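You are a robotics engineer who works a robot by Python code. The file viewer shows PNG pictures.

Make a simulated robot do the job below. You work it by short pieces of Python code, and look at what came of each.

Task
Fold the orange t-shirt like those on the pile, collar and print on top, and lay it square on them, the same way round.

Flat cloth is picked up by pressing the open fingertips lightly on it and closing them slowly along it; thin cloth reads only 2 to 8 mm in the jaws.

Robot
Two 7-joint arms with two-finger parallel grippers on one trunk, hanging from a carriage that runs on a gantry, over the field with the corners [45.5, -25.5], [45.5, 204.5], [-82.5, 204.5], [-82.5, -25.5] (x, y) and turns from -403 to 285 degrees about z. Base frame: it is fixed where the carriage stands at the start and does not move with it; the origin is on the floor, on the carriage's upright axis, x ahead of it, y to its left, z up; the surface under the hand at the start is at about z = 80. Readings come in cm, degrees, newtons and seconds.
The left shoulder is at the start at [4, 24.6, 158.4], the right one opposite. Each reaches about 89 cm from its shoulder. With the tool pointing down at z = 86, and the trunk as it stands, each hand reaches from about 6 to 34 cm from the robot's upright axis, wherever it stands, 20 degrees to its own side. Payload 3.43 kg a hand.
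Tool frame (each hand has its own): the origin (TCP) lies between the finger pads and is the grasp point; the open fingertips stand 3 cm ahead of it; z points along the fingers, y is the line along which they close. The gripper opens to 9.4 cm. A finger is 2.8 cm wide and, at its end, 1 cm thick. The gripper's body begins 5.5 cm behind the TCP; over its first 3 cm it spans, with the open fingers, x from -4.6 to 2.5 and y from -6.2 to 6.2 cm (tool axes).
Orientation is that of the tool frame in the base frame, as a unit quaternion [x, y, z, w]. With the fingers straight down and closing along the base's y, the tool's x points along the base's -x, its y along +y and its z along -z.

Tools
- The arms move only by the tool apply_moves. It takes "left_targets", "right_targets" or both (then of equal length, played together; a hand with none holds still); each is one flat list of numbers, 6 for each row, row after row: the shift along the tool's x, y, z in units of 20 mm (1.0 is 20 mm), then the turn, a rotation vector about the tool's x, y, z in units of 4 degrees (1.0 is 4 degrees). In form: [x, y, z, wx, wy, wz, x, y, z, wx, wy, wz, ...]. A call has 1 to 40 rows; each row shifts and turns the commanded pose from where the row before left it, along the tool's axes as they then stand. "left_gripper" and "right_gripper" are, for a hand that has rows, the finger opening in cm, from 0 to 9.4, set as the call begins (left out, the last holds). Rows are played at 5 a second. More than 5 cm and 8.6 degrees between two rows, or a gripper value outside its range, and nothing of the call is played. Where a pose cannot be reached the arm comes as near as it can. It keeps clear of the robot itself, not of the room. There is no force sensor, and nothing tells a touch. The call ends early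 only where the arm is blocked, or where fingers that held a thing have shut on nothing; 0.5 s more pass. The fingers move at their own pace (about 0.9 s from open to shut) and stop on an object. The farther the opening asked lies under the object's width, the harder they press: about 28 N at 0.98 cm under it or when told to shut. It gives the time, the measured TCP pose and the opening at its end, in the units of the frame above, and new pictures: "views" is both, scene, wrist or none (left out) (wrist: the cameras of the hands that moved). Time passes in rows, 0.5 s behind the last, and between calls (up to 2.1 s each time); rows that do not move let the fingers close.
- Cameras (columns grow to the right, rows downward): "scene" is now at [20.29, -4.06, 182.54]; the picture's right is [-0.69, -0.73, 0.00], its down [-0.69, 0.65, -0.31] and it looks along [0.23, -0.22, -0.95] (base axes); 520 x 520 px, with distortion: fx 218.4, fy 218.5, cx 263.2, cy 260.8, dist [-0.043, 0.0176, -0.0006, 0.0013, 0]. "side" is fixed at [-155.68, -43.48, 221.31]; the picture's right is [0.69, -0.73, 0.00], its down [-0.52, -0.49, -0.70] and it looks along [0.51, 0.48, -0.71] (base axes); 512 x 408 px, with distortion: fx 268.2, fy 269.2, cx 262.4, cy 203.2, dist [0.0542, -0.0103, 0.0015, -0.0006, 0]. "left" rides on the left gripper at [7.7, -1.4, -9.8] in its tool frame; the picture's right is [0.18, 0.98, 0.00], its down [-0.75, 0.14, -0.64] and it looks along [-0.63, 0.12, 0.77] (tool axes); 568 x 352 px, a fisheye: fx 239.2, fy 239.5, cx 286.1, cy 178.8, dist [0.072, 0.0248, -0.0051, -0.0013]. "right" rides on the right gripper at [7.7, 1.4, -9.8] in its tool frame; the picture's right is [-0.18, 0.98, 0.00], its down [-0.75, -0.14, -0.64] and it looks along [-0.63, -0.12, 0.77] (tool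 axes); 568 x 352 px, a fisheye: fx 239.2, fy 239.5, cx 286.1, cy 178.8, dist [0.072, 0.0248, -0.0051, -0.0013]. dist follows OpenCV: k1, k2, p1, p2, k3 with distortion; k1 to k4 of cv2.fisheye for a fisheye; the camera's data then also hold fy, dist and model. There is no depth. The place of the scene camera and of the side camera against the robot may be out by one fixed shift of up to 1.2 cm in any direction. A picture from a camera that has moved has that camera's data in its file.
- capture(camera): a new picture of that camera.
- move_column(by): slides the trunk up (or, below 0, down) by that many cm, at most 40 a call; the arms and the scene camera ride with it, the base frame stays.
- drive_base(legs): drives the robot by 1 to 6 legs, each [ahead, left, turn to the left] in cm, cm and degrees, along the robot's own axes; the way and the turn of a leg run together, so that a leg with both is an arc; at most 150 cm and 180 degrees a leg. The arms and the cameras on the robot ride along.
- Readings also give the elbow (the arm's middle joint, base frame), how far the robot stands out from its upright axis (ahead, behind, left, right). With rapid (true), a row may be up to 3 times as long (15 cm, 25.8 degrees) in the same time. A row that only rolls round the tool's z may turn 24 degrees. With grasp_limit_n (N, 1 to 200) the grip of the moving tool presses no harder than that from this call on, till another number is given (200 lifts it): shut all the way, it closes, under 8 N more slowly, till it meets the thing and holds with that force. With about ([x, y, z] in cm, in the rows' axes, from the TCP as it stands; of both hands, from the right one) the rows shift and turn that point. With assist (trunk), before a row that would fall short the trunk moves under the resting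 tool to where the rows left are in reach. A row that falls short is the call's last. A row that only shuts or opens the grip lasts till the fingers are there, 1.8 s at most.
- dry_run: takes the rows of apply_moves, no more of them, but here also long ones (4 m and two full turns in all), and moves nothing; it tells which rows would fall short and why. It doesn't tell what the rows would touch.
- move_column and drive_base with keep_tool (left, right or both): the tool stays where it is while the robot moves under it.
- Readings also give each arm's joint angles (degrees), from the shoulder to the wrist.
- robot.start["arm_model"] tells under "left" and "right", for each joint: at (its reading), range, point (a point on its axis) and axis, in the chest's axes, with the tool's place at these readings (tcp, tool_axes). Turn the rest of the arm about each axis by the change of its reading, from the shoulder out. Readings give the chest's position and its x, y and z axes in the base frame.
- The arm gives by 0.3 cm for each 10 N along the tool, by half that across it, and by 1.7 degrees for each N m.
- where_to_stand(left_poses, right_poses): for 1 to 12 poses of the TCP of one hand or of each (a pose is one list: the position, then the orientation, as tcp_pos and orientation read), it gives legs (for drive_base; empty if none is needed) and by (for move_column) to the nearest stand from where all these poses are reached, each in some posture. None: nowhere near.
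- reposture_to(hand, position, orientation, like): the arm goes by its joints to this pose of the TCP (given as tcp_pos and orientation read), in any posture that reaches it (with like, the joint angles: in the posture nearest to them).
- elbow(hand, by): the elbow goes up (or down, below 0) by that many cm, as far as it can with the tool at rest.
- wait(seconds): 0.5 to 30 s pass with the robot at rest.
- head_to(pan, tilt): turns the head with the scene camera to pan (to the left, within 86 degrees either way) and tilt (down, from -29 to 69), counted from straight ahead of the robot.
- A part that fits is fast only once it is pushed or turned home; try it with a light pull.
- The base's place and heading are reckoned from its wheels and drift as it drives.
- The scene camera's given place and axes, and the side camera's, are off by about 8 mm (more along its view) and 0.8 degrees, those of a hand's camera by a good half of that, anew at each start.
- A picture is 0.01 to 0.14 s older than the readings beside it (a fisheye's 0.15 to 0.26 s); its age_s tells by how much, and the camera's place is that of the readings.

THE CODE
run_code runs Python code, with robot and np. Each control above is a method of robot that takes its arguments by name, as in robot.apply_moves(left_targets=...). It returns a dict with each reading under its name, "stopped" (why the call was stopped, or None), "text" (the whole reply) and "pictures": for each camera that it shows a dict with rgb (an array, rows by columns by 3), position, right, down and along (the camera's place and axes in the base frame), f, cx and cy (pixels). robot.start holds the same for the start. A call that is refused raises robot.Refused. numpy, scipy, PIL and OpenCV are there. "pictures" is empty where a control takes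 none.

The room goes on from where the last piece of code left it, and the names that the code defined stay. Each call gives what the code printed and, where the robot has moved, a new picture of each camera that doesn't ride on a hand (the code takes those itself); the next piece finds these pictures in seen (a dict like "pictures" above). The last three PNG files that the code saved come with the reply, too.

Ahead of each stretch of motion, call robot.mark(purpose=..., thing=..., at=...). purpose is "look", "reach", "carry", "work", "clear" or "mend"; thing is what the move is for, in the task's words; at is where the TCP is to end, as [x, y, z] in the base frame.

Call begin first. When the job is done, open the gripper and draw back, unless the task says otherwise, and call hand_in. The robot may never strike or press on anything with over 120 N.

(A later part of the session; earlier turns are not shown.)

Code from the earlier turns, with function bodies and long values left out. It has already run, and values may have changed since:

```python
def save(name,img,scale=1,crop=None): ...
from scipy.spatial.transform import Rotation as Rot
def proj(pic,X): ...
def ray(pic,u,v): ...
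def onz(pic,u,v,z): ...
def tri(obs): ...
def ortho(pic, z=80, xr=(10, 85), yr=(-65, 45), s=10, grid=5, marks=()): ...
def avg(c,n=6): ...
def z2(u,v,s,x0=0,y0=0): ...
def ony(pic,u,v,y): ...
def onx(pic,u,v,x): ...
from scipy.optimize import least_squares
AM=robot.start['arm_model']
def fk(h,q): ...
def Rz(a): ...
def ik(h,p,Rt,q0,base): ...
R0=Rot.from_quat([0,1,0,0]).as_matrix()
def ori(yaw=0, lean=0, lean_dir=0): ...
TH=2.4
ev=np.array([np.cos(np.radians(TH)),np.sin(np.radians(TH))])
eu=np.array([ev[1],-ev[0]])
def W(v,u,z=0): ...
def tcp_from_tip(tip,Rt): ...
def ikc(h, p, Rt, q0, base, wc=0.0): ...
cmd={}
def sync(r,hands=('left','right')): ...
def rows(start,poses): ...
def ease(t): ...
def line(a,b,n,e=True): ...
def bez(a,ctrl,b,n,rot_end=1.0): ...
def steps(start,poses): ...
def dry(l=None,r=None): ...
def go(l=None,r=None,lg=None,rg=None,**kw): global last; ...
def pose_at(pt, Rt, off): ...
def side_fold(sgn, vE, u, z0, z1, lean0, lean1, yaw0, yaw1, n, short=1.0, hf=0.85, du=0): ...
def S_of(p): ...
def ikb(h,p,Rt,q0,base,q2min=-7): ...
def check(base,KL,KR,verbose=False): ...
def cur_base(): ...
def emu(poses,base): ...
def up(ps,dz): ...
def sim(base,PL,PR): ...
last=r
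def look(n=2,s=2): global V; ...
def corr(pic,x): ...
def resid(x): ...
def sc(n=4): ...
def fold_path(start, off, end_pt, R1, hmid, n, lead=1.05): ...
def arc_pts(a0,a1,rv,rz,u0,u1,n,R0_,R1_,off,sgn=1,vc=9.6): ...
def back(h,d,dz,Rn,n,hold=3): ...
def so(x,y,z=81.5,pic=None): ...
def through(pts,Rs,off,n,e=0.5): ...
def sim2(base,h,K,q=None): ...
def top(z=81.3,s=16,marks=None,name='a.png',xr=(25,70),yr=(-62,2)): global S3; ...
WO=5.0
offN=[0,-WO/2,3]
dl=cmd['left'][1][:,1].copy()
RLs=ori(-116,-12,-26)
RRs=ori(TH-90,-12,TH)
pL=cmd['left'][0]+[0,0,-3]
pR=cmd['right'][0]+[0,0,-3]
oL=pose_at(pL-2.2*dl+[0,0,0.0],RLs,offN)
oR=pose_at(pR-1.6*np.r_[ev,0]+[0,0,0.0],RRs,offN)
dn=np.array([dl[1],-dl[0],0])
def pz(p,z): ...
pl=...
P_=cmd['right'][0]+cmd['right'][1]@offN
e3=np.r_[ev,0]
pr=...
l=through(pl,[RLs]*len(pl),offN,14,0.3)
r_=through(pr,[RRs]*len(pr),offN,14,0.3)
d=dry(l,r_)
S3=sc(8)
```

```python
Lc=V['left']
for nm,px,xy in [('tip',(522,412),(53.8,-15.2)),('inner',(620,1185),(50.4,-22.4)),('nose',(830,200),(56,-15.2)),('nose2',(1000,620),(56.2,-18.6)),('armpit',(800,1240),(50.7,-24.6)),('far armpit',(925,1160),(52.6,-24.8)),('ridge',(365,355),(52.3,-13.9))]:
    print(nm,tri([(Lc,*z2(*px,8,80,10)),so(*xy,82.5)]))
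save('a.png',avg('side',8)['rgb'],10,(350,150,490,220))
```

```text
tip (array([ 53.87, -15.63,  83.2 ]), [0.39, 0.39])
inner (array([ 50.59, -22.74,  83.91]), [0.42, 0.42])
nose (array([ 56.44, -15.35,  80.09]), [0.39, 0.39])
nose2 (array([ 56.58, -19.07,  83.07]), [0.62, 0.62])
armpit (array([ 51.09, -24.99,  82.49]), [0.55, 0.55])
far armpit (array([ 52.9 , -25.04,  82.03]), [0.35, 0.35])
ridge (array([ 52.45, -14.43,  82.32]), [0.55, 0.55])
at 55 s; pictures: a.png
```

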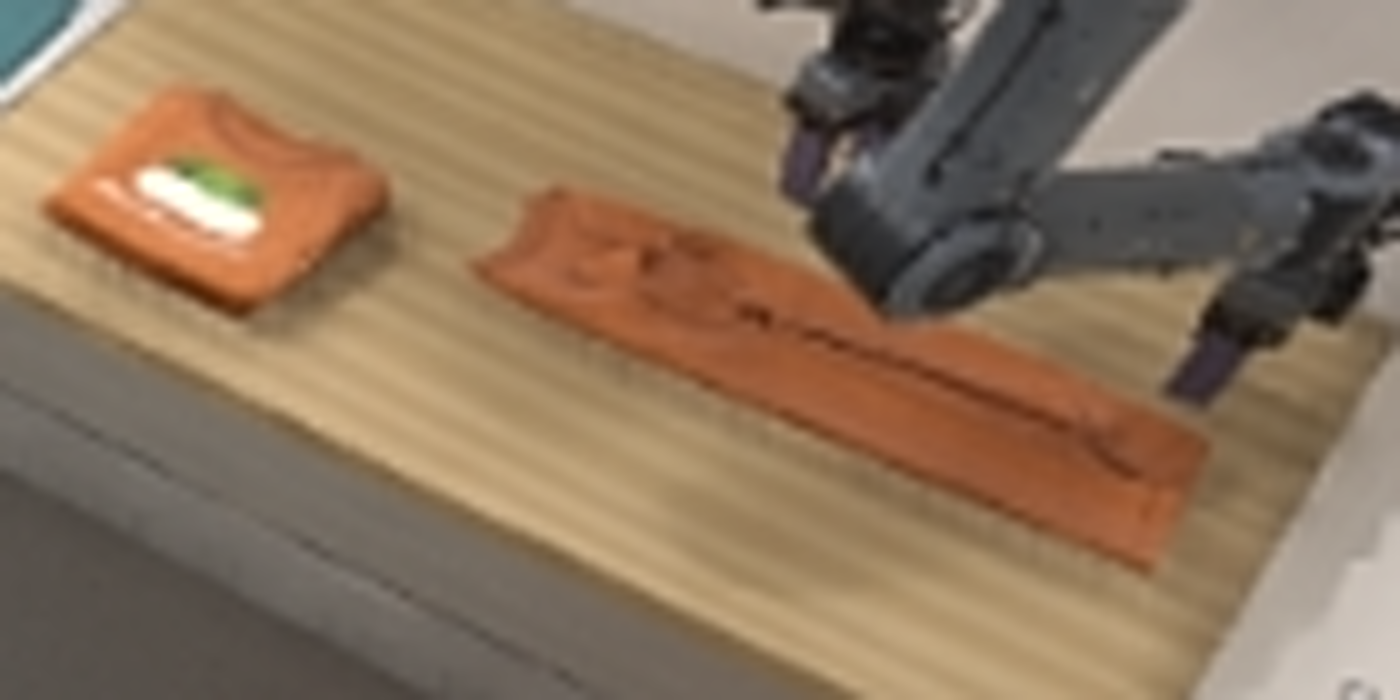

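```python
def ori2(side,roll,splay,head=TH):
    # side +1: left hand (camera outward on +v), -1: right hand. roll>0: body leans toward the collar (-u). splay: body leans outward
    Rb=Rz(head+(180 if side>0 else 0))@R0
    a=np.array([np.cos(np.radians(head)),np.sin(np.radians(head)),0]); b=np.array([-a[1],a[0],0])
    return Rot.from_rotvec(-a*np.radians(roll)).as_matrix()@Rot.from_rotvec(b*np.radians(side*splay)).as_matrix()@Rb
TIP=[0,0,3]
def half_paths(splay,rollend=30,hm=17):
    hL=pose_at([58.7,-50.1,80.3],ori2(1,0,splay),TIP); hR=pose_at([45.7,-50.8,80.3],ori2(-1,0,splay),TIP)
    kL=(hL[0]+np.r_[-2*eu,0],hL[1]); kR=(hR[0]+np.r_[-2*eu,0],hR[1])
    pL=fold_path(kL,TIP,W(6.2,3.0,83.6),ori2(1,rollend,splay),hm,24,1.3); pR=fold_path(kR,TIP,W(-6.8,3.0,83.6),ori2(-1,rollend,splay),hm,24,1.3)
    return hL,hR,pL,pR
hL,hR,pL,pR=half_paths(6)
print(hL[1].round(2),pL[-1][1].round(2))
preL=(np.array([60,-42,91.]),hL[1]); preR=up(hR,7)
print(dry(line(cmd['left'],preL,10),line(cmd['right'],preR,10)))
def simq(base,h,K,q):
    Qs=[];es=[];E=[]
    for p,Q in K:
        q,e,pts=ikb(h,p,Q,q,base,-9); Qs.append(q); es.append(e);E.append(pts[3])
    Qs=np.array(Qs);E=np.array(E)
    print('  ',h,'err',round(max(es),2),'min',Qs.min(0).round(),'max',Qs.max(0).round(),'elbow',E.min(0).round(),E.max(0).round()); return q
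qL=simq(cur_base(),'left',line(cmd['left'],preL,6),np.array(last['left_joint angles'])); qR=simq(cur_base(),'right',line(cmd['right'],preR,6),np.array(last['right_joint angles']))
print(qL,qR)
def stance_q(base,h,pose,q):
    c=np.array(cur_base())
    for t in np.linspace(.2,1,5): q,e,pts=ikb(h,*pose,q,c+(np.array(base)-c)*t,-9)
    return q
for base in [(33,-4,-70,143),(36,-6,-80,146.4),(36,-4,-80,143),(40,-6,-90,146.4),(33,-7,-70,146.4)]:
    print(base)
    simq(base,'left',[up(hL,3),hL]+pL[1::2],stance_q(base,'left',preL,qL)); simq(base,'right',[up(hR,3),hR]+pR[1::2],stance_q(base,'right',preR,qR))
    print('  ',dry(emu([preL,up(hL,3),hL]+pL,base),emu([preR,up(hR,3),hR]+pR,base)))
```

```text
[[ 0.99  0.04 -0.1 ]
 [ 0.04 -1.   -0.  ]
 [-0.1   0.   -0.99]] [[ 1.    0.04 -0.08]
 [-0.01 -0.87 -0.5 ]
 [-0.09  0.5  -0.86]]
every row is in reach
   left err 2.62 min [  48.   -9. -120.   49.  -70.  -37.  -15.] max [ 70.  10. -78.  95. -53. -11.  75.] elbow [ 62. -11. 125.] [ 72.  -3. 133.]
   right err 0.0 min [-14.  -6.   9. 101. -69. -82.  24.] max [ -9.   2.  18. 104. -26. -79.  65.] elbow [ 16. -35. 113.] [ 21. -32. 113.]
[ 48.9   -9.   -78.96  49.12 -69.4  -34.23 -15.02] [-14.49   1.66  16.84 103.82 -68.52 -79.33  23.8 ]
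(33, -4, -70, 143)
   left err 0.01 min [-17.   5. -84.  34. -79. -57. -58.] max [ 50.  71. -60. 142.  44. -27.  35.] elbow [ 67. -24. 121.] [ 87.  15. 129.]
   right err 0.0 min [  -2.   -5. -117.   57.  -63. -114.   -0.] max [ 24.   7. -19. 117. -32. -67.  75.] elbow [ 11. -31. 109.] [ 20. -17. 113.]
   every row is in reach
(36, -6, -80, 146.4)
   left err 0.0 min [-23.  19. -89.  52. -71. -62. -65.] max [ 40.  64. -58. 139.  62. -24.  32.] elbow [ 73. -26. 122.] [ 91.   7. 130.]
   right err 0.0 min [   4.   -9. -129.   46.  -56. -110.   -5.] max [ 28.  13. -34. 115. -39. -58.  87.] elbow [  9. -31. 113.] [ 22. -19. 118.]
   every row is in reach
(36, -4, -80, 143)
   left err 0.42 min [   7.   19. -127.   54.  -77.  -61.  -68.] max [ 44.  63. -60. 143.  81. -31.  45.] elbow [ 73. -25. 119.] [ 91.  -0. 127.]
   right err 0.0 min [  -2.   -7. -119.   50.  -71. -114.   -3.] max [ 29.   9. -24. 118. -47. -63.  86.] elbow [ 11. -30. 109.] [ 19. -13. 115.]
   every row is in reach
(40, -6, -90, 146.4)
   left err 0.02 min [ -20.   27. -102.   64.  -71.  -68.  -74.] max [ 31.  62. -52. 138.  83. -29.  41.] elbow [ 77. -28. 120.] [ 93.  -0. 129.]
   right err 0.0 min [   4.   -8. -134.   37.  -67. -110.   -5.] max [ 34.  14. -39. 117. -44. -52. 101.] elbow [ 10. -30. 113.] [ 23. -14. 120.]
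   every row is in reach
(33, -7, -70, 146.4)
   left err 0.0 min [-16.   8. -89.  38. -71. -55. -57.] max [ 46.  70. -63. 138.  47. -23.  25.] elbow [ 68. -25. 123.] [ 87.  12. 132.]
   right err 0.68 min [   2.   -9. -127.   56.  -52. -113.   -1.] max [ 22.  12. -29. 114. -11. -62.  85.] elbow [  9. -33. 113.] [ 22. -23. 116.]
   right hand would fall short: row 25, 26, 27 (row 25: the arm would meet the robot's body; short by 1.3 cm and 0.0 degrees; the last pose is in reach with the trunk moved by -5.0 cm; with assist the robot looks for a place from which the rows are in reach)
at 55 s; pictures: scene, side
```

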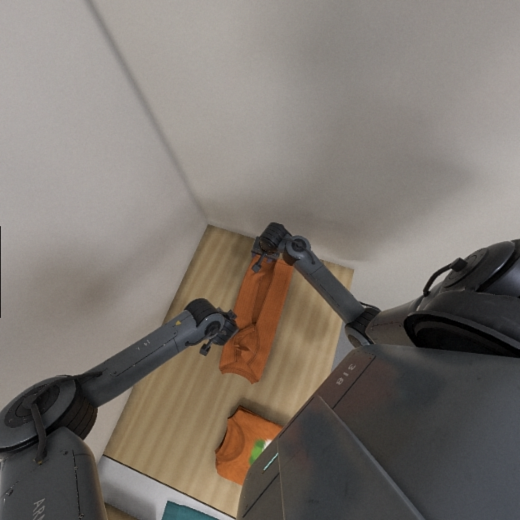

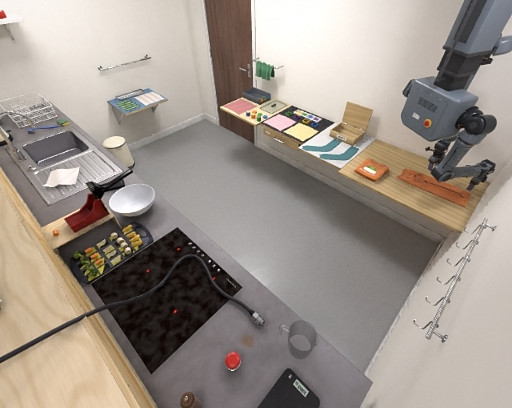

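```python
def ik_elbow(h,pose,base,q0,etarget,w=0.05,q2min=-7):
    bx,by,bh,cz=base; B=Rz(bh); pc=B.T@(pose[0]-[bx,by,cz]); Rc=B.T@pose[1]; ec=B.T@(np.array(etarget)-[bx,by,cz])
    rg=np.array(AM[h]['range']); rg[1,0]=q2min
    def f(q):
        a,b,pts=fk(h,q); return np.r_[a-pc,30*Rot.from_matrix(b@Rc.T).as_rotvec(),w*(pts[3]-ec)]
    s=least_squares(f,np.clip(q0,rg[:,0]+3,rg[:,1]-3),bounds=(rg[:,0]+2,rg[:,1]-2)); a,b,pts=fk(h,s.x)
    return s.x,np.linalg.norm(s.fun[:6]),pts[3]@B.T+[bx,by,cz]
q0=np.array(last['left_joint angles'])
for pre in ([60,-30,91.],[60,-36,91.]):
    preL=(np.array(pre),hL[1])
    q,e,E=ik_elbow('left',preL,cur_base(),np.array([20,0,-30,80,0,-80,-100]),[50,-5,105],0.02); print(pre,q.round(),round(e,2),E.round())
    B=Rz(cur_base()[2]); c=np.array(cur_base())[[0,1,3]]
    print(np.array([np.r_[B@fk('left',q0+(q-q0)*t)[0]+c,B@fk('left',q0+(q-q0)*t)[2][3]+c] for t in np.linspace(0,1,7)]).round())
    for base in [(35,-6,-75,146.4),(36,-7,-85,146.4)]:
        print(base); b2=(base[0]-.8,base[1]+20,base[2],base[3])
        for h,g,P,pr,qq in (('left',hL,pL,preL,q),('right',hR,pR,preR,qR)):
            q1=stance_q(base,h,pr,qq); q1=simq(base,h,[pr,up(g,3),g]+P[1:10:2],q1); simq(b2,h,P[16::2]+[P[-1]],q1)
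print([ (np.array(S_of(p)).round(1),p[2].round(1)) for p,Q in pL[7:18]])
```

```text
[60, -30, 91.0] [   1.   -5.  -37.   87.   10.  -93. -124.] 1.21 [ 44.   3. 113.]
[[ 61. -23.  91.  73.  -1. 131.]
 [ 54. -34.  94.  69.  -1. 126.]
 [ 52. -42.  99.  65.  -1. 122.]
 [ 55. -45. 102.  61.  -1. 118.]
 [ 59. -44. 102.  56.  -0. 116.]
 [ 61. -38.  97.  50.   1. 114.]
 [ 60. -29.  91.  44.   3. 113.]]
(35, -6, -75, 146.4)
   left err 0.0 min [ -27.   -9.  -10.   58.    4.  -90. -118.] max [  15.   -3.   -5.  125.   24.  -75. -100.] elbow [ 53. -16. 113.] [ 57.   8. 115.]
   left err 0.0 min [-43.  -9.   1. 109. -18. -60. -98.] max [-37.  -7.   3. 124. -17. -40. -94.] elbow [ 49.  32. 118.] [ 50.  36. 120.]
   right err 0.0 min [  3.  -2. -50.  52. -56. -93.  -5.] max [ 25.  10. -26. 110. -41. -61.  23.] elbow [ 10. -32. 113.] [ 18. -21. 117.]
   right err 0.0 min [  28.    5. -116.   90.  -43.  -92.   51.] max [ 38.  17. -87. 108. -31. -82.  68.] elbow [  9. -15. 117.] [ 16. -13. 119.]
(36, -7, -85, 146.4)
   left err 0.21 min [ -36.   -9.   -5.   71.   15.  -88. -120.] max [   6.   -6.    3.  131.   26.  -77. -109.] elbow [ 54. -16. 113.] [ 57.   8. 118.]
   left err 0.0 min [-52.  -9.   4. 112. -15. -53. -94.] max [-46.  -8.   5. 129. -13. -33. -90.] elbow [ 53.  33. 121.] [ 54.  35. 123.]
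   right err 0.0 min [  6.  -7. -53.  39. -65. -93.   1.] max [ 33.   5. -42. 106. -44. -52.  29.] elbow [ 12. -32. 113.] [ 20. -18. 120.]
   right err 0.0 min [  32.   -1. -122.   89.  -51.  -88.   55.] max [ 41.  11. -91. 105. -34. -78.  69.] elbow [  9. -14. 118.] [ 16. -11. 120.]
[60, -36, 91.0] [ 40.  -5. -64.  55. -77. -50. -19.] 0.05 [ 61.  -7. 121.]
[[ 61. -23.  91.  73.  -1. 131.]
 [ 61. -28.  92.  71.  -2. 129.]
 [ 62. -32.  93.  69.  -3. 128.]
 [ 62. -35.  93.  68.  -4. 126.]
 [ 62. -36.  93.  66.  -5. 124.]
 [ 62. -37.  92.  63.  -6. 123.]
 [ 60. -36.  91.  61.  -7. 121.]]
(35, -6, -75, 146.4)
   left err 0.0 min [ 11.  11. -53.  44. -81. -56. -11.] max [ 38.  42. -44. 121. -58. -40.  24.] elbow [ 69. -24. 118.] [ 82.  -5. 121.]
   left err 0.0 min [-10.  48. -63. 109.  -6. -54. -43.] max [ -3.  53. -53. 125.  16. -39. -27.] elbow [ 81.  23. 122.] [ 84.  25. 124.]
   right err 0.0 min [  3.  -2. -50.  52. -56. -93.  -5.] max [ 25.  10. -26. 110. -41. -61.  23.] elbow [ 10. -32. 113.] [ 18. -21. 117.]
   right err 0.0 min [  28.    5. -116.   90.  -43.  -92.   51.] max [ 38.  17. -87. 108. -31. -82.  68.] elbow [  9. -15. 117.] [ 16. -13. 119.]
(36, -7, -85, 146.4)
   left err 0.0 min [ -2.  23. -45.  61. -76. -58.  -2.] max [ 27.  51. -37. 129. -60. -43.  28.] elbow [ 73. -24. 119.] [ 86.  -8. 124.]
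   left err 0.0 min [-20.  49. -61. 111.  17. -54. -46.] max [-15.  58. -54. 129.  30. -38. -36.] elbow [ 83.  17. 123.] [ 87.  20. 126.]
   right err 0.0 min [  6.  -7. -53.  39. -65. -93.   1.] max [ 33.   5. -42. 106. -44. -52.  29.] elbow [ 12. -32. 113.] [ 20. -18. 120.]
   right err 0.0 min [  32.   -1. -122.   89.  -51.  -88.   55.] max [ 41.  11. -91. 105. -34. -78.  69.] elbow [  9. -14. 118.] [ 16. -11. 120.]
[(array([ 6.2, 35.1]), np.float64(96.5)), (array([ 6.2, 32.3]), np.float64(97.8)), (array([ 6.3, 29.2]), np.float64(98.9)), (array([ 6.3, 26. ]), np.float64(99.7)), (array([ 6.3, 22.6]), np.float64(100.1)), (array([ 6.4, 19.2]), np.float64(100.1)), (array([ 6.4, 16. ]), np.float64(99.7)), (array([ 6.4, 13. ]), np.float64(99.0)), (array([ 6.4, 10.3]), np.float64(98.0)), (array([6.5, 7.9]), np.float64(96.8)), (array([6.5, 6. ]), np.float64(95.3))]
at 55 s; pictures: none, as the robot has not moved
```

```python
robot.mark(purpose="reach",thing="orange t-shirt (hem)",at=list(hL[0]))
r=robot.elbow(hand='left',by=-17); last=r
print(r['stopped'],r['left_elbow'],r['left_joint angles'],r['left_tcp_pos'],r['left_orientation'])
def leg_to(x,y,hd):
    bx,by,bh=last['robot x, y, heading']; dth=hd-bh; d=np.array([x-bx,y-by,0])
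    k=1 if abs(dth)<1e-3 else np.radians(dth)/2/np.sin(np.radians(dth)/2)
    e=Rz(bh+dth/2).T@d*k; return [float(e[0]),float(e[1]),float(dth)]
base=(35,-6,-76,last['chest position'][2])
for h in ('left','right'):
    q=np.array(last[h+'_joint angles']); c=np.array(cur_base())
    for t in np.linspace(.25,1,4):
        q,e,pts=ikb(h,*cmd[h],q,c+(np.array(base)-c)*t,-9); print(h,round(e,2),q.round(),pts[3].round())
print(leg_to(*base[:3]))
```

```text
None [56.4, 11.0, 114.9] [14.3, 18.3, -52.8, 97.0, -64.7, -75.9, 28.8] [60.7, -22.88, 91.41] [0.843, 0.527, 0.055, 0.088]
left 0.0 [  7.  22. -46. 103. -65. -79.  35.] [ 60.  11. 115.]
left 0.0 [ -1.  26. -40. 109. -62. -81.  42.] [ 65.  10. 115.]
left 0.0 [ -9.  30. -35. 114. -59. -82.  48.] [ 70.   9. 116.]
left 0.0 [-16.  35. -31. 118. -54. -82.  56.] [ 76.   6. 118.]
right 0.0 [ -1.  -4.  -3.  92. -20. -81.  71.] [ 22. -31. 113.]
right 0.0 [  6.  -6. -12.  82. -20. -80.  68.] [ 23. -30. 113.]
right 0.0 [ 14.  -9. -20.  70. -24. -77.  69.] [ 24. -29. 115.]
right 0.01 [ 35.  -9. -42.  48. -51. -59. 102.] [ 24. -34. 120.]
[-1.1634905558038733, 8.876812612963462, -49.4]
at 58 s; pictures: scene, side
```

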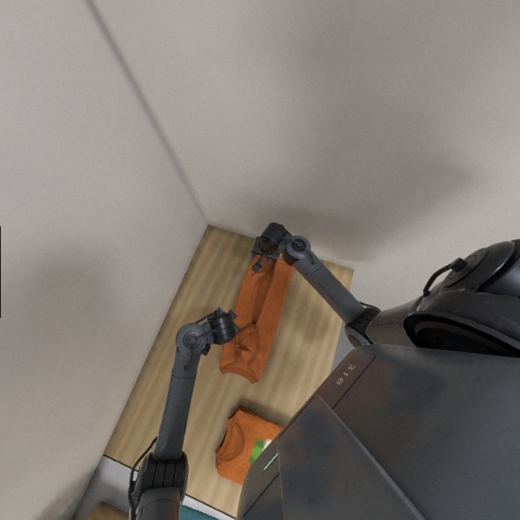

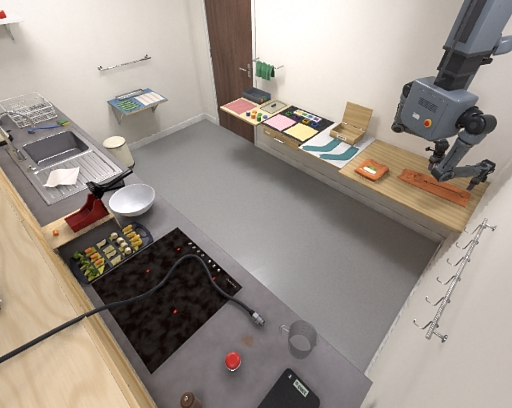

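```python
q0=np.array(last['left_joint angles']); q0r=np.array(last['right_joint angles'])
for pre in ([60,-33,91.],[60,-38,90.]):
    preL=(np.array(pre),hL[1]); print(pre,dry(line(cmd['left'],preL,10),line(cmd['right'],preR,12)[2:]))
    q=simq(cur_base(),'left',line(cmd['left'],preL,10),q0); print(q.round())
    for base in [(33,-6,-72,146.4),(35,-6,-78,146.4)]:
        print(base); b2=(base[0]-.8,base[1]+20,base[2],base[3])
        for h,g,P,pr,qq in (('left',hL,pL,preL,q),('right',hR,pR,preR,qR)):
            q1=stance_q(base,h,pr,qq); q1=simq(base,h,[pr,up(g,3),g]+P[1:8:2],q1); simq(b2,h,P[14::2]+[P[-1]],q1)
print('no arm move first')
base=(33,-6,-72,146.4); b2=(base[0]-.8,base[1]+20,base[2],base[3])
q1=stance_q(base,'left',cmd['left'],q0); q1=simq(base,'left',[cmd['left']]+line(cmd['left'],up(hL,3),8)+[hL]+pL[1:8:2],q1); simq(b2,'left',pL[14::2]+[pL[-1]],q1)
```

```text
[60, -33, 91.0] every row is in reach
   left err 0.0 min [ 15.  -1. -61.  63. -81. -75. -17.] max [ 36.  17. -53.  95. -67. -53.  27.] elbow [ 57.  -4. 115.] [ 61.  10. 120.]
[ 36.  -1. -61.  63. -81. -53. -17.]
(33, -6, -72, 146.4)
   left err 0.01 min [ 19.   9. -62.  37. -80. -47. -10.] max [ 43.  36. -46. 103. -58. -32.  23.] elbow [ 67. -25. 119.] [ 80.  -8. 123.]
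   left err 0.0 min [  2.  50. -75. 108. -36. -52. -34.] max [ 18.  58. -58. 123.  13. -39.  -1.] elbow [ 81.  17. 123.] [ 84.  24. 126.]
   right err 0.0 min [  4.  -1. -37.  51. -56. -89.  -2.] max [ 25.   4. -26.  99. -41. -60.  14.] elbow [ 12. -33. 113.] [ 18. -22. 117.]
   right err 0.0 min [  22.    5. -113.   88.  -45.  -93.   40.] max [ 36.  17. -70. 107. -30. -83.  67.] elbow [  8. -15. 116.] [ 16. -13. 118.]
(35, -6, -78, 146.4)
   left err 0.0 min [ 15.  15. -50.  49. -79. -52.  -9.] max [ 35.  38. -41. 107. -59. -42.  24.] elbow [ 70. -24. 119.] [ 80. -10. 120.]
   left err 0.02 min [-16.  47. -58. 110. -32. -58. -45.] max [ -2.  53. -40. 126.  18. -39. -11.] elbow [ 81.  18. 122.] [ 84.  25. 124.]
   right err 0.0 min [  5.  -3. -40.  47. -55. -88.  -6.] max [ 27.   3. -29.  98. -40. -60.  10.] elbow [ 13. -31. 113.] [ 19. -20. 117.]
   right err 0.0 min [  24.    4. -118.   90.  -42.  -90.   35.] max [ 38.  17. -74. 107. -26. -81.  62.] elbow [  7. -14. 116.] [ 15. -11. 119.]
[60, -38, 90.0] every row is in reach
   left err 0.01 min [ 16.  -9. -72.  47. -74. -75. -20.] max [ 45.  17. -53.  95. -66. -42.  26.] elbow [ 57. -10. 115.] [ 61.  10. 124.]
[ 45.  -9. -72.  47. -72. -42. -20.]
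(33, -6, -72, 146.4)
   left err 0.0 min [ 28.   9. -61.  37. -75. -46. -11.] max [ 43.  36. -53. 103. -58. -33.  22.] elbow [ 67. -24. 120.] [ 79. -11. 123.]
   left err 0.0 min [  2.  50. -74. 108. -36. -52. -35.] max [ 17.  57. -57. 123.  13. -39.  -1.] elbow [ 81.  17. 123.] [ 84.  24. 126.]
   right err 0.0 min [  4.  -1. -37.  51. -56. -89.  -2.] max [ 25.   4. -26.  99. -41. -60.  14.] elbow [ 12. -33. 113.] [ 18. -22. 117.]
   right err 0.0 min [  22.    5. -113.   88.  -45.  -93.   40.] max [ 36.  17. -70. 107. -30. -83.  67.] elbow [  8. -15. 116.] [ 16. -13. 118.]
(35, -6, -78, 146.4)
   left err 0.0 min [ 24.  16. -58.  49. -74. -48.  -3.] max [ 38.  40. -51. 108. -59. -35.  28.] elbow [ 71. -25. 120.] [ 82. -13. 122.]
   left err 0.0 min [ -5.  52. -72. 110. -30. -56. -38.] max [ 10.  58. -54. 126.  22. -40.  -2.] elbow [ 83.  15. 123.] [ 86.  21. 126.]
   right err 0.0 min [  5.  -3. -40.  47. -55. -88.  -6.] max [ 27.   3. -29.  98. -40. -60.  10.] elbow [ 13. -31. 113.] [ 19. -20. 117.]
   right err 0.0 min [  24.    4. -118.   90.  -42.  -90.   35.] max [ 38.  17. -74. 107. -26. -81.  62.] elbow [  7. -14. 116.] [ 15. -11. 119.]
no arm move first
   left err 0.0 min [-14.   7. -46.  39. -83. -80. -22.] max [ 37.  33. -28. 116. -55. -45.  53.] elbow [ 67. -23. 115.] [ 75.   7. 121.]
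   left err 0.01 min [-14.  42. -53. 109. -40. -56. -45.] max [  2.  51. -38. 123.   8. -37. -13.] elbow [ 77.  21. 120.] [ 80.  29. 123.]
at 58 s; pictures: scene, side
```

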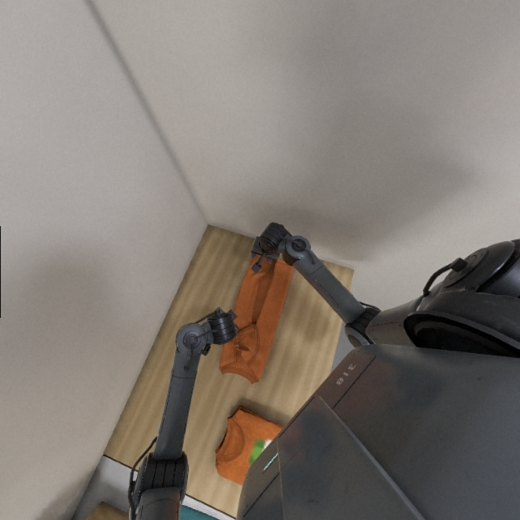

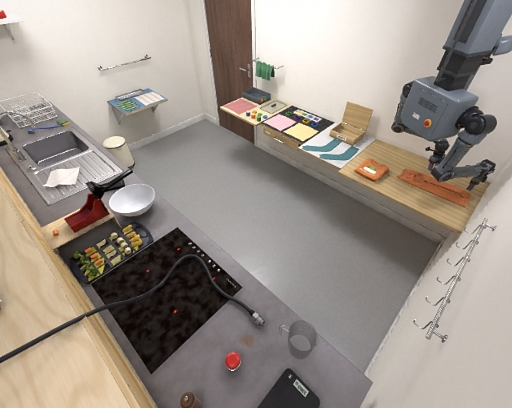

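```python
r_=line(cmd['right'],preR,13); print(steps(cmd['right'],r_)); d=dry(None,r_); print(d)
if d.startswith('every'):
    robot.mark(purpose="reach",thing="orange t-shirt (hem)",at=list(hR[0]))
    go(None,r_,None,5.0)
    r=robot.drive_base(legs=[leg_to(33,-6,-73)],keep_tool='both'); last=r; sync(r); print(r['text'])
    preL=(np.array([59.3,-47,90.5]),hL[1]); q0=np.array(last['left_joint angles'])
    qT,e,E=ik_elbow('left',preL,cur_base(),np.array([20,0,-10,70,0,-80,-100]),[58,-15,105],0.01); print(qT.round(),round(e,2),E.round())
    B=Rz(cur_base()[2]); c=np.array(cur_base())[[0,1,3]]
    print(np.array([np.r_[B@fk('left',q0+(qT-q0)*t)[0]+c,B@fk('left',q0+(qT-q0)*t)[2][5]+c,B@fk('left',q0+(qT-q0)*t)[2][3]+c] for t in np.linspace(0,1,7)]).round())
    look(2); top()
```

```text
(np.float64(1.04), np.float64(8.66))
every row is in reach
Traceback (most recent call last):
  File "code45", line 5, in <module>
    go(None,r_,None,5.0)
    ~~^^^^^^^^^^^^^^^^^^
  File "code10", line 40, in go
    res=robot.apply_moves(**kw); last=res
Refused: row 7 steps farther than a row can; nothing moved
at 58 s; pictures: scene, side
```

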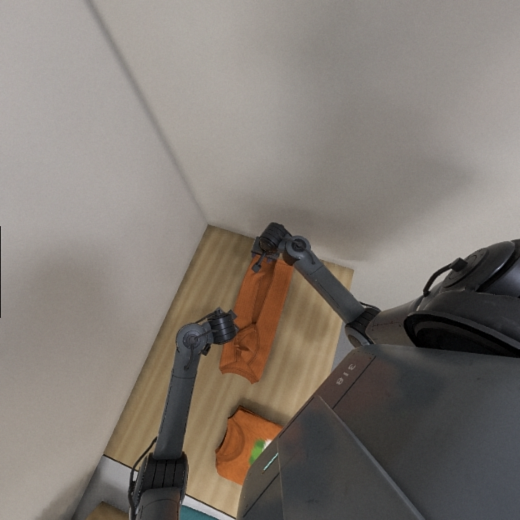

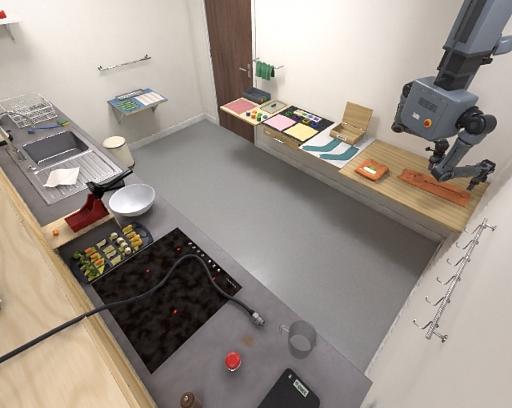

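```python
preR=(hR[0]+[0,1.5,7],hR[1])
r_=line(cmd['right'],preR,14); print(steps(cmd['right'],r_)); d=dry(None,r_); print(d)
if d.startswith('every'):
    robot.mark(purpose="reach",thing="orange t-shirt (hem)",at=list(hR[0]))
    go(None,r_,None,5.0)
    r=robot.drive_base(legs=[leg_to(33,-6,-73)],keep_tool='both'); last=r; sync(r); print(r['text'])
    preL=(np.array([59.3,-47,90.5]),hL[1]); q0=np.array(last['left_joint angles'])
    qT,e,E=ik_elbow('left',preL,cur_base(),np.array([20,0,-10,70,0,-80,-100]),[58,-15,105],0.01); print(qT.round(),round(e,2),E.round())
    B=Rz(cur_base()[2]); c=np.array(cur_base())[[0,1,3]]
    print(np.array([np.r_[B@fk('left',q0+(qT-q0)*t)[0]+c,B@fk('left',q0+(qT-q0)*t)[2][5]+c,B@fk('left',q0+(qT-q0)*t)[2][3]+c] for t in np.linspace(0,1,7)]).round())
    look(2); top()
```

```text
(np.float64(0.96), np.float64(8.02))
every row is in reach
t 60.9 stopped None chest z 146.37
  left [ 60.72 -22.85  91.41] err [ 0.03 -0.02 -0.04] ang 0.13 w 5.0 q [14.4, 18.3, -52.9, 97.0, -64.7, -75.8, 29.0] elb [56.4, 11.0, 114.9]
  right [ 45.32 -49.18  90.21] err [-0.07  0.13 -0.07] ang 0.25 w 5.04 q [-16.2, 3.3, 12.7, 105.1, -66.1, -78.4, 25.5] elb [14.4, -35.1, 113.1]
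clock: 68.0
left_tcp_pos: [60.7, -22.89, 91.43]
left_orientation: [0.843, 0.528, 0.055, 0.089]
left_gripper_width: 5.0
left_joint angles: [-15.0, 33.4, -28.3, 116.4, -57.3, -80.3, 53.0]
left_elbow: [73.0, 7.2, 117.5]
right_tcp_pos: [45.32, -49.25, 90.23]
right_orientation: [-0.02, 0.999, 0.001, 0.051]
right_gripper_width: 5.04
right_joint angles: [20.2, -1.9, -27.4, 66.7, -55.6, -75.5, 6.2]
right_elbow: [17.1, -29.6, 115.6]
trunk travel left (down, up): [-61.7, 16.4]
robot x, y, heading: [33.03, -5.31, -73.3]
stands out: [50.0, 9.0, 50.0, 31.0]
chest position: [33.02, -5.74, 146.37]
chest axes: [[0.2868, -0.958, 0.0], [0.958, 0.2868, 0.0002], [-0.0001, -0.0001, 1.0]]
head pan, tilt: [-43.3, 71.7]
[ 11.  -5.  -1.  76. -40. -88. -63.] 0.0 [ 58. -13. 114.]
[[ 61. -23.  91.  57. -21. 110.  73.   7. 118.]
 [ 62. -28.  91.  59. -26. 109.  71.   4. 116.]
 [ 64. -33.  91.  60. -31. 109.  68.   1. 114.]
 [ 64. -37.  90.  61. -36. 109.  66.  -2. 113.]
 [ 64. -41.  90.  62. -40. 109.  63.  -6. 113.]
 [ 62. -44.  90.  62. -44. 109.  60.  -9. 113.]
 [ 59. -47.  90.  61. -47. 109.  58. -13. 114.]]
at 68 s; pictures: scene, side, b.png, c.png, a.png
```

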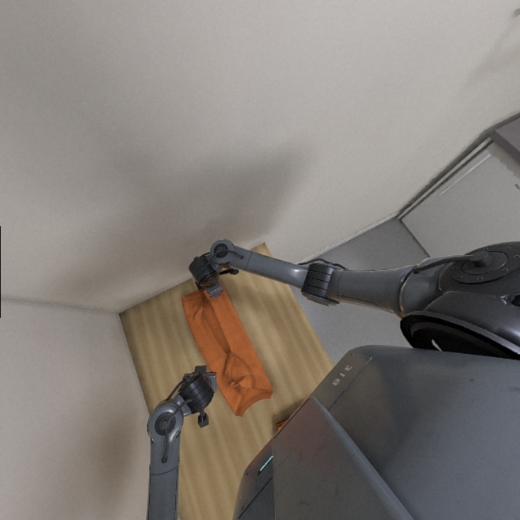

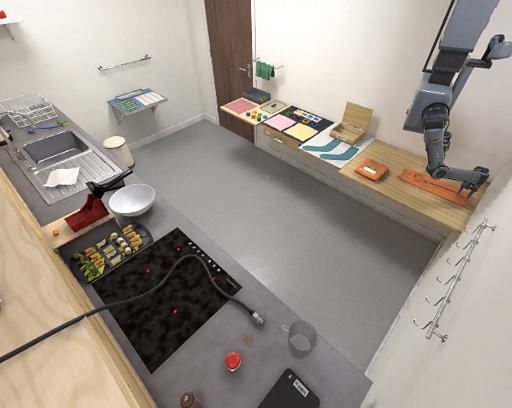

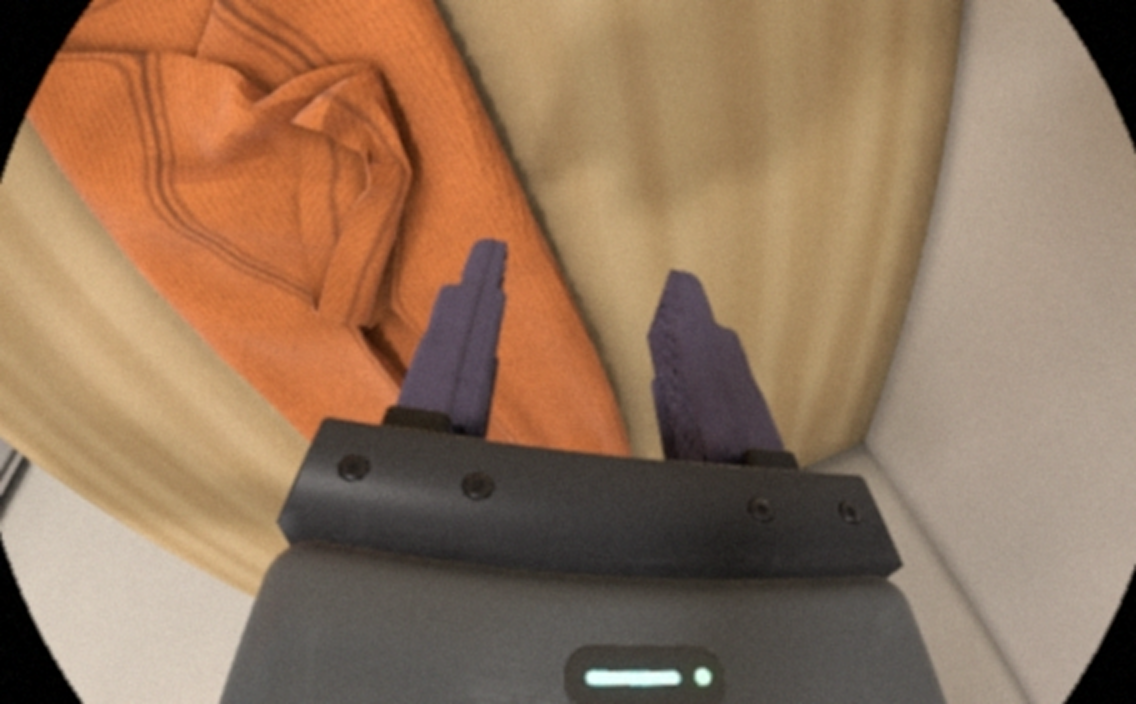

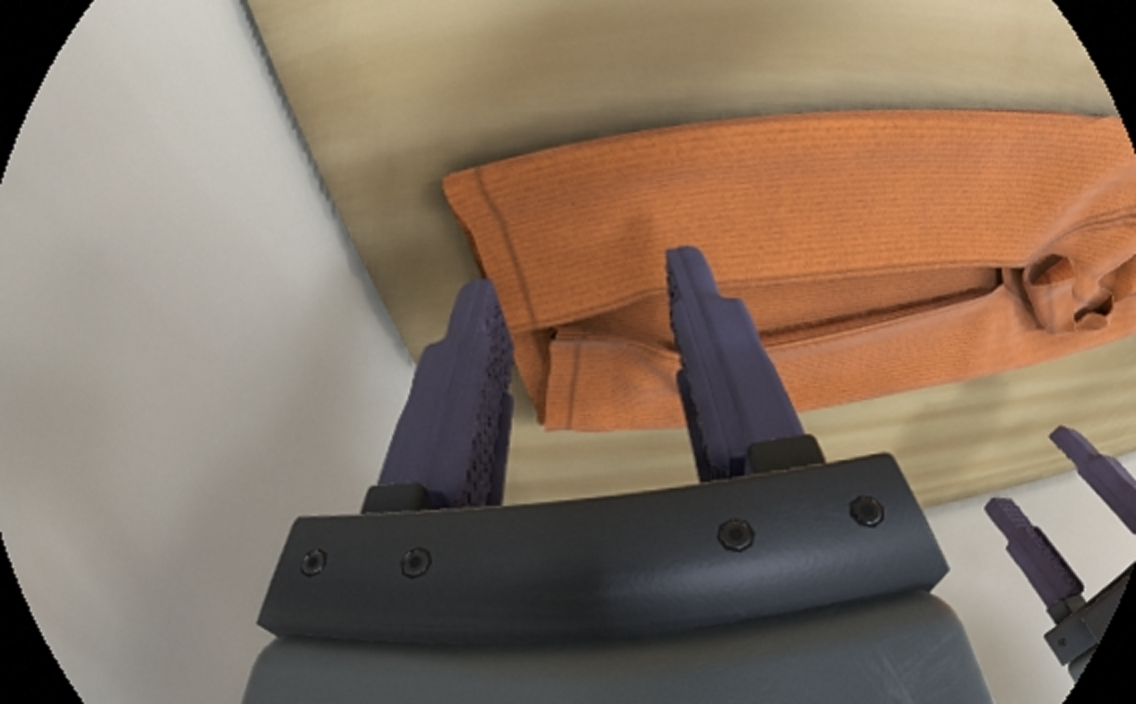

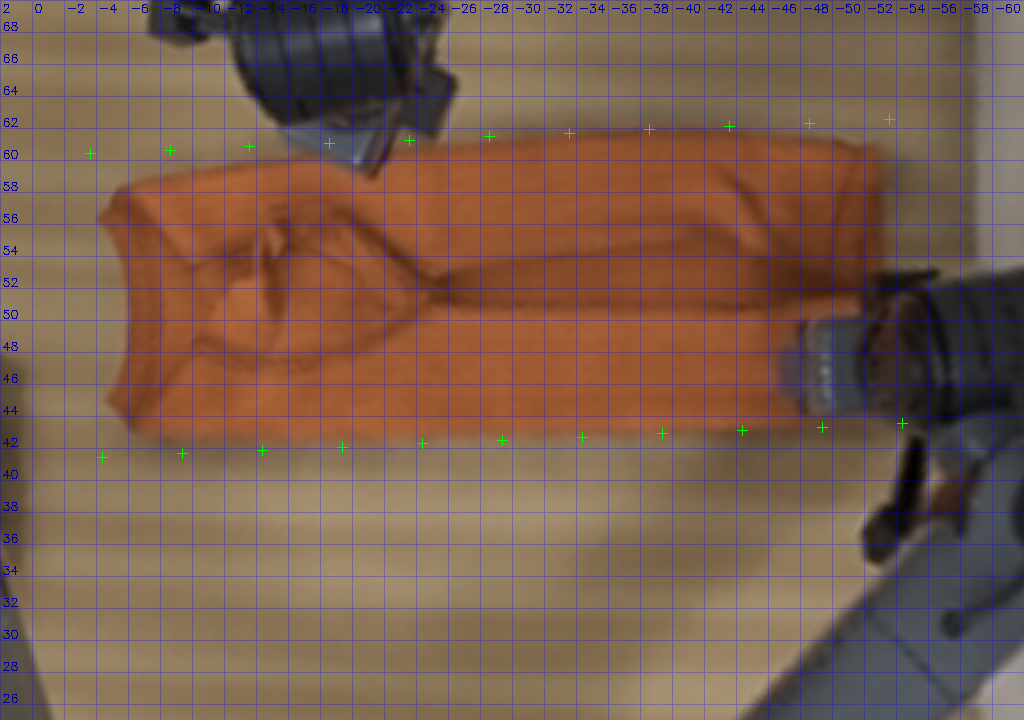

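```python
qT,e,E=ik_elbow('left',preL,cur_base(),np.array([12,0,-8,76,-10,-80,-90]),[60.5,-14,105],0.01); print(qT.round(),e,E)
base=cur_base(); b2=(base[0]-.8,base[1]+20,base[2],base[3])
q1=simq(base,'left',[preL,up(hL,3),hL]+pL[1:8:2],qT); simq(b2,'left',pL[14::2]+[pL[-1]],q1)
robot.mark(purpose="reach",thing="orange t-shirt (hem)",at=list(hL[0]))
r=robot.reposture_to(hand='left',position=[float(x) for x in preL[0]],orientation=[float(x) for x in Rot.from_matrix(preL[1]).as_quat()],like=[float(x) for x in qT]); last=r; sync(r); print(r['text'])
print(dry([up(hL,3),hL]+pL[:9],[up(hR,3),hR]+pR[:9]))
look(3)
save('a.png',np.hstack([ortho(V[c],z=81,xr=(38,66),yr=(-60,-40),s=25,grid=2,marks=[hL[0]+3*hL[1][:,2],hR[0]+3*hR[1][:,2]]) for c in ('left','right')]))
```

```text
[ 13.  -4.  -1.  74. -48. -87. -54.] 0.00030656140840711456 [ 58.52 -13.19 114.08]
   left err 0.01 min [-11.  -9. -14.  50. -48. -90. -81.] max [ 22.   0.   2. 109. -27. -69. -54.] elbow [ 52. -18. 113.] [ 62.  -1. 116.]
   left err 0.0 min [-41.  -7.   2. 108. -29. -70. -93.] max [-23.  -3.   3. 123. -20. -40. -82.] elbow [ 50.  26. 114.] [ 50.  36. 119.]
clock: 70.7
left_tcp_pos: [59.27, -46.95, 90.5]
left_orientation: [0.998, 0.022, -0.052, -0.001]
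left_gripper_width: 5.0
left_joint angles: [12.8, -4.0, -0.6, 73.8, -48.6, -87.3, -54.1]
left_elbow: [58.5, -13.3, 114.1]
right_tcp_pos: [45.3, -49.24, 90.22]
right_orientation: [-0.02, 0.999, 0.001, 0.051]
right_gripper_width: 5.04
right_joint angles: [20.2, -1.9, -27.4, 66.7, -55.6, -75.5, 6.2]
right_elbow: [17.1, -29.6, 115.6]
trunk travel left (down, up): [-61.7, 16.4]
robot x, y, heading: [33.03, -5.31, -73.3]
stands out: [53.0, 9.0, 31.0, 31.0]
chest position: [33.01, -5.73, 146.36]
chest axes: [[0.2868, -0.958, -0.0001], [0.958, 0.2868, 0.0], [0.0, -0.0001, 1.0]]
head pan, tilt: [-43.3, 71.7]
every row is in reach
at 71 s; pictures: scene, side, b.png, c.png, a.png
```

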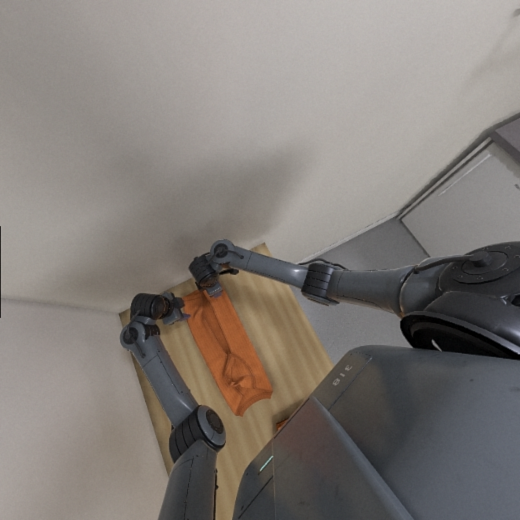

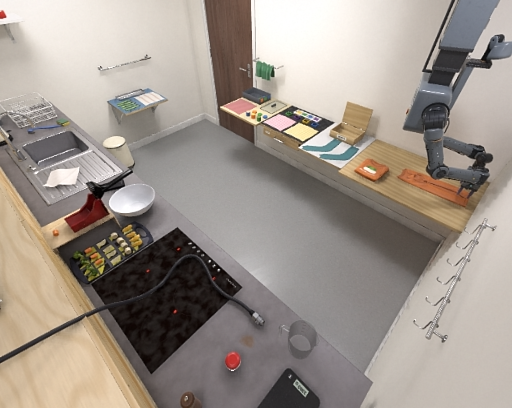

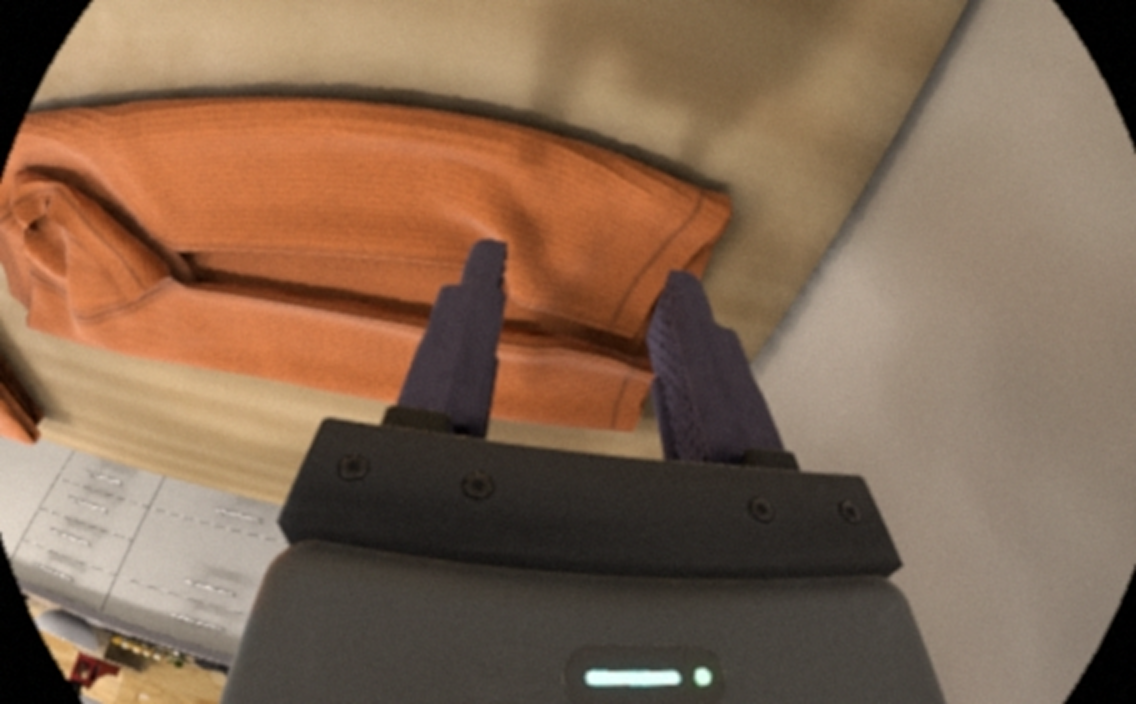

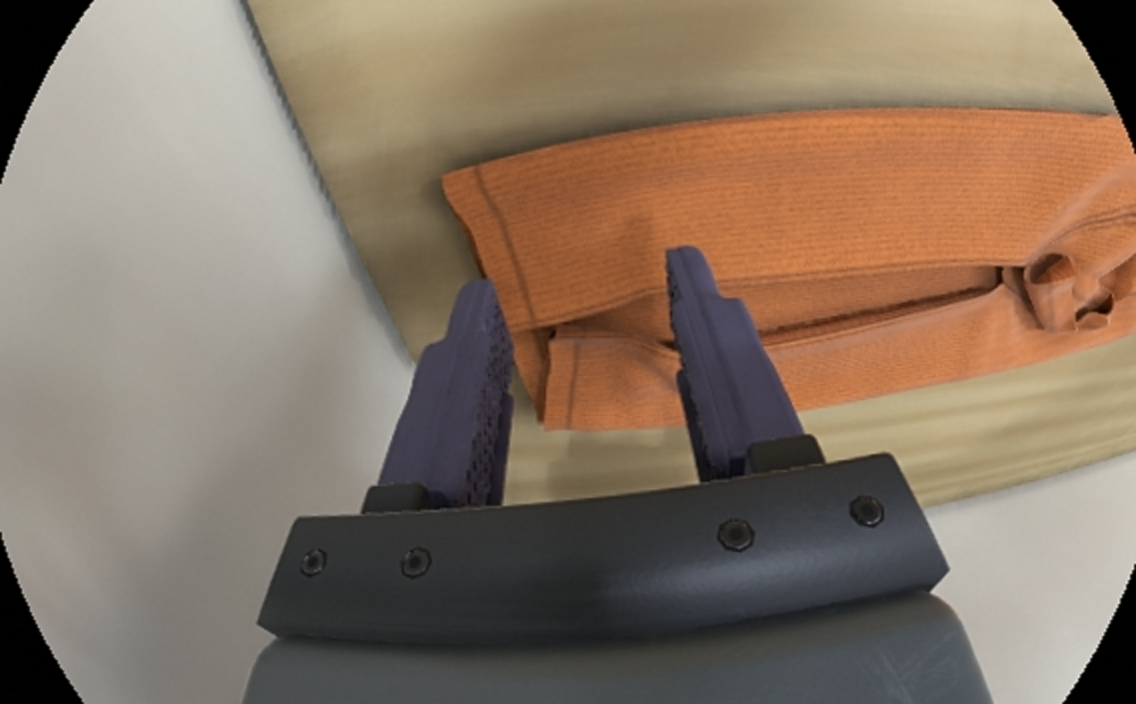

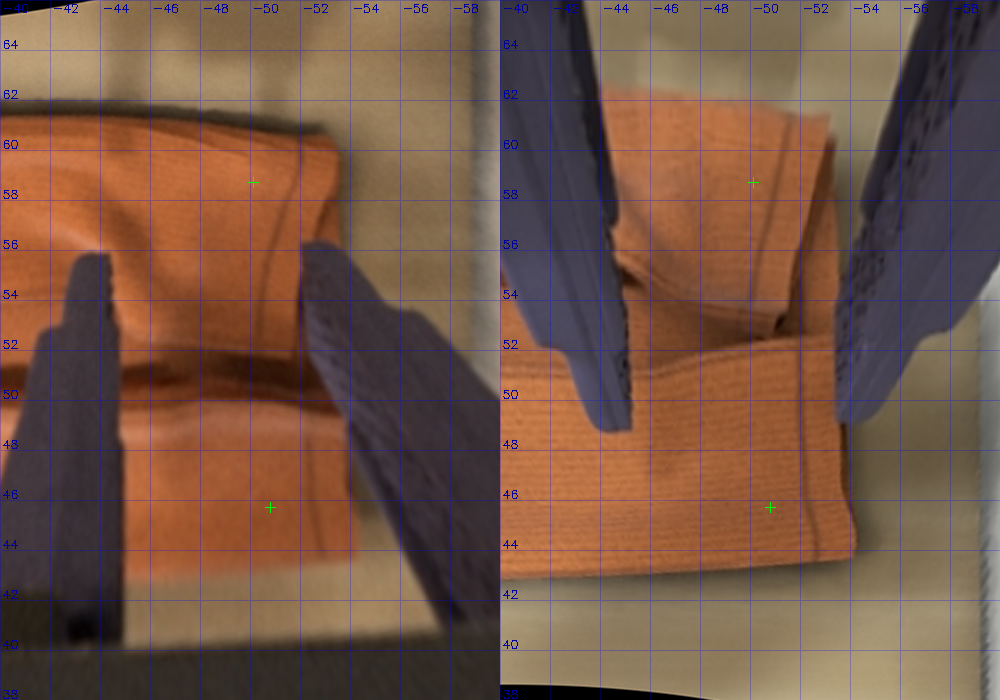

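```python
hL=pose_at([58.5,-49.5,80.35],ori2(1,0,6),TIP); hR=pose_at([45.9,-50.4,80.35],ori2(-1,0,6),TIP)
l=bez(cmd['left'],[hL[0]+[0,0,3.5]],hL,6); r_=bez(cmd['right'],[hR[0]+[0,0,3.5]],hR,6)
d=dry(l,r_); print(d)
if d.startswith('every'):
    res=go(l,r_,5,5); look(2)
```

```text
every row is in reach
t 72.3 stopped None chest z 146.38
  left [ 58.9  -49.7   83.54] err [ 0.09 -0.21  0.21] ang 0.32 w 5.0 q [21.6, 1.0, -14.1, 52.1, -36.3, -69.0, -56.8] elb [62.0, -17.2, 116.0]
  right [ 45.63 -50.52  83.57] err [ 0.04 -0.11  0.24] ang 0.22 w 5.02 q [26.2, -1.1, -38.2, 49.8, -40.7, -60.5, -1.9] elb [18.0, -32.3, 117.1]
at 72 s; pictures: scene, side, b.png, c.png
```

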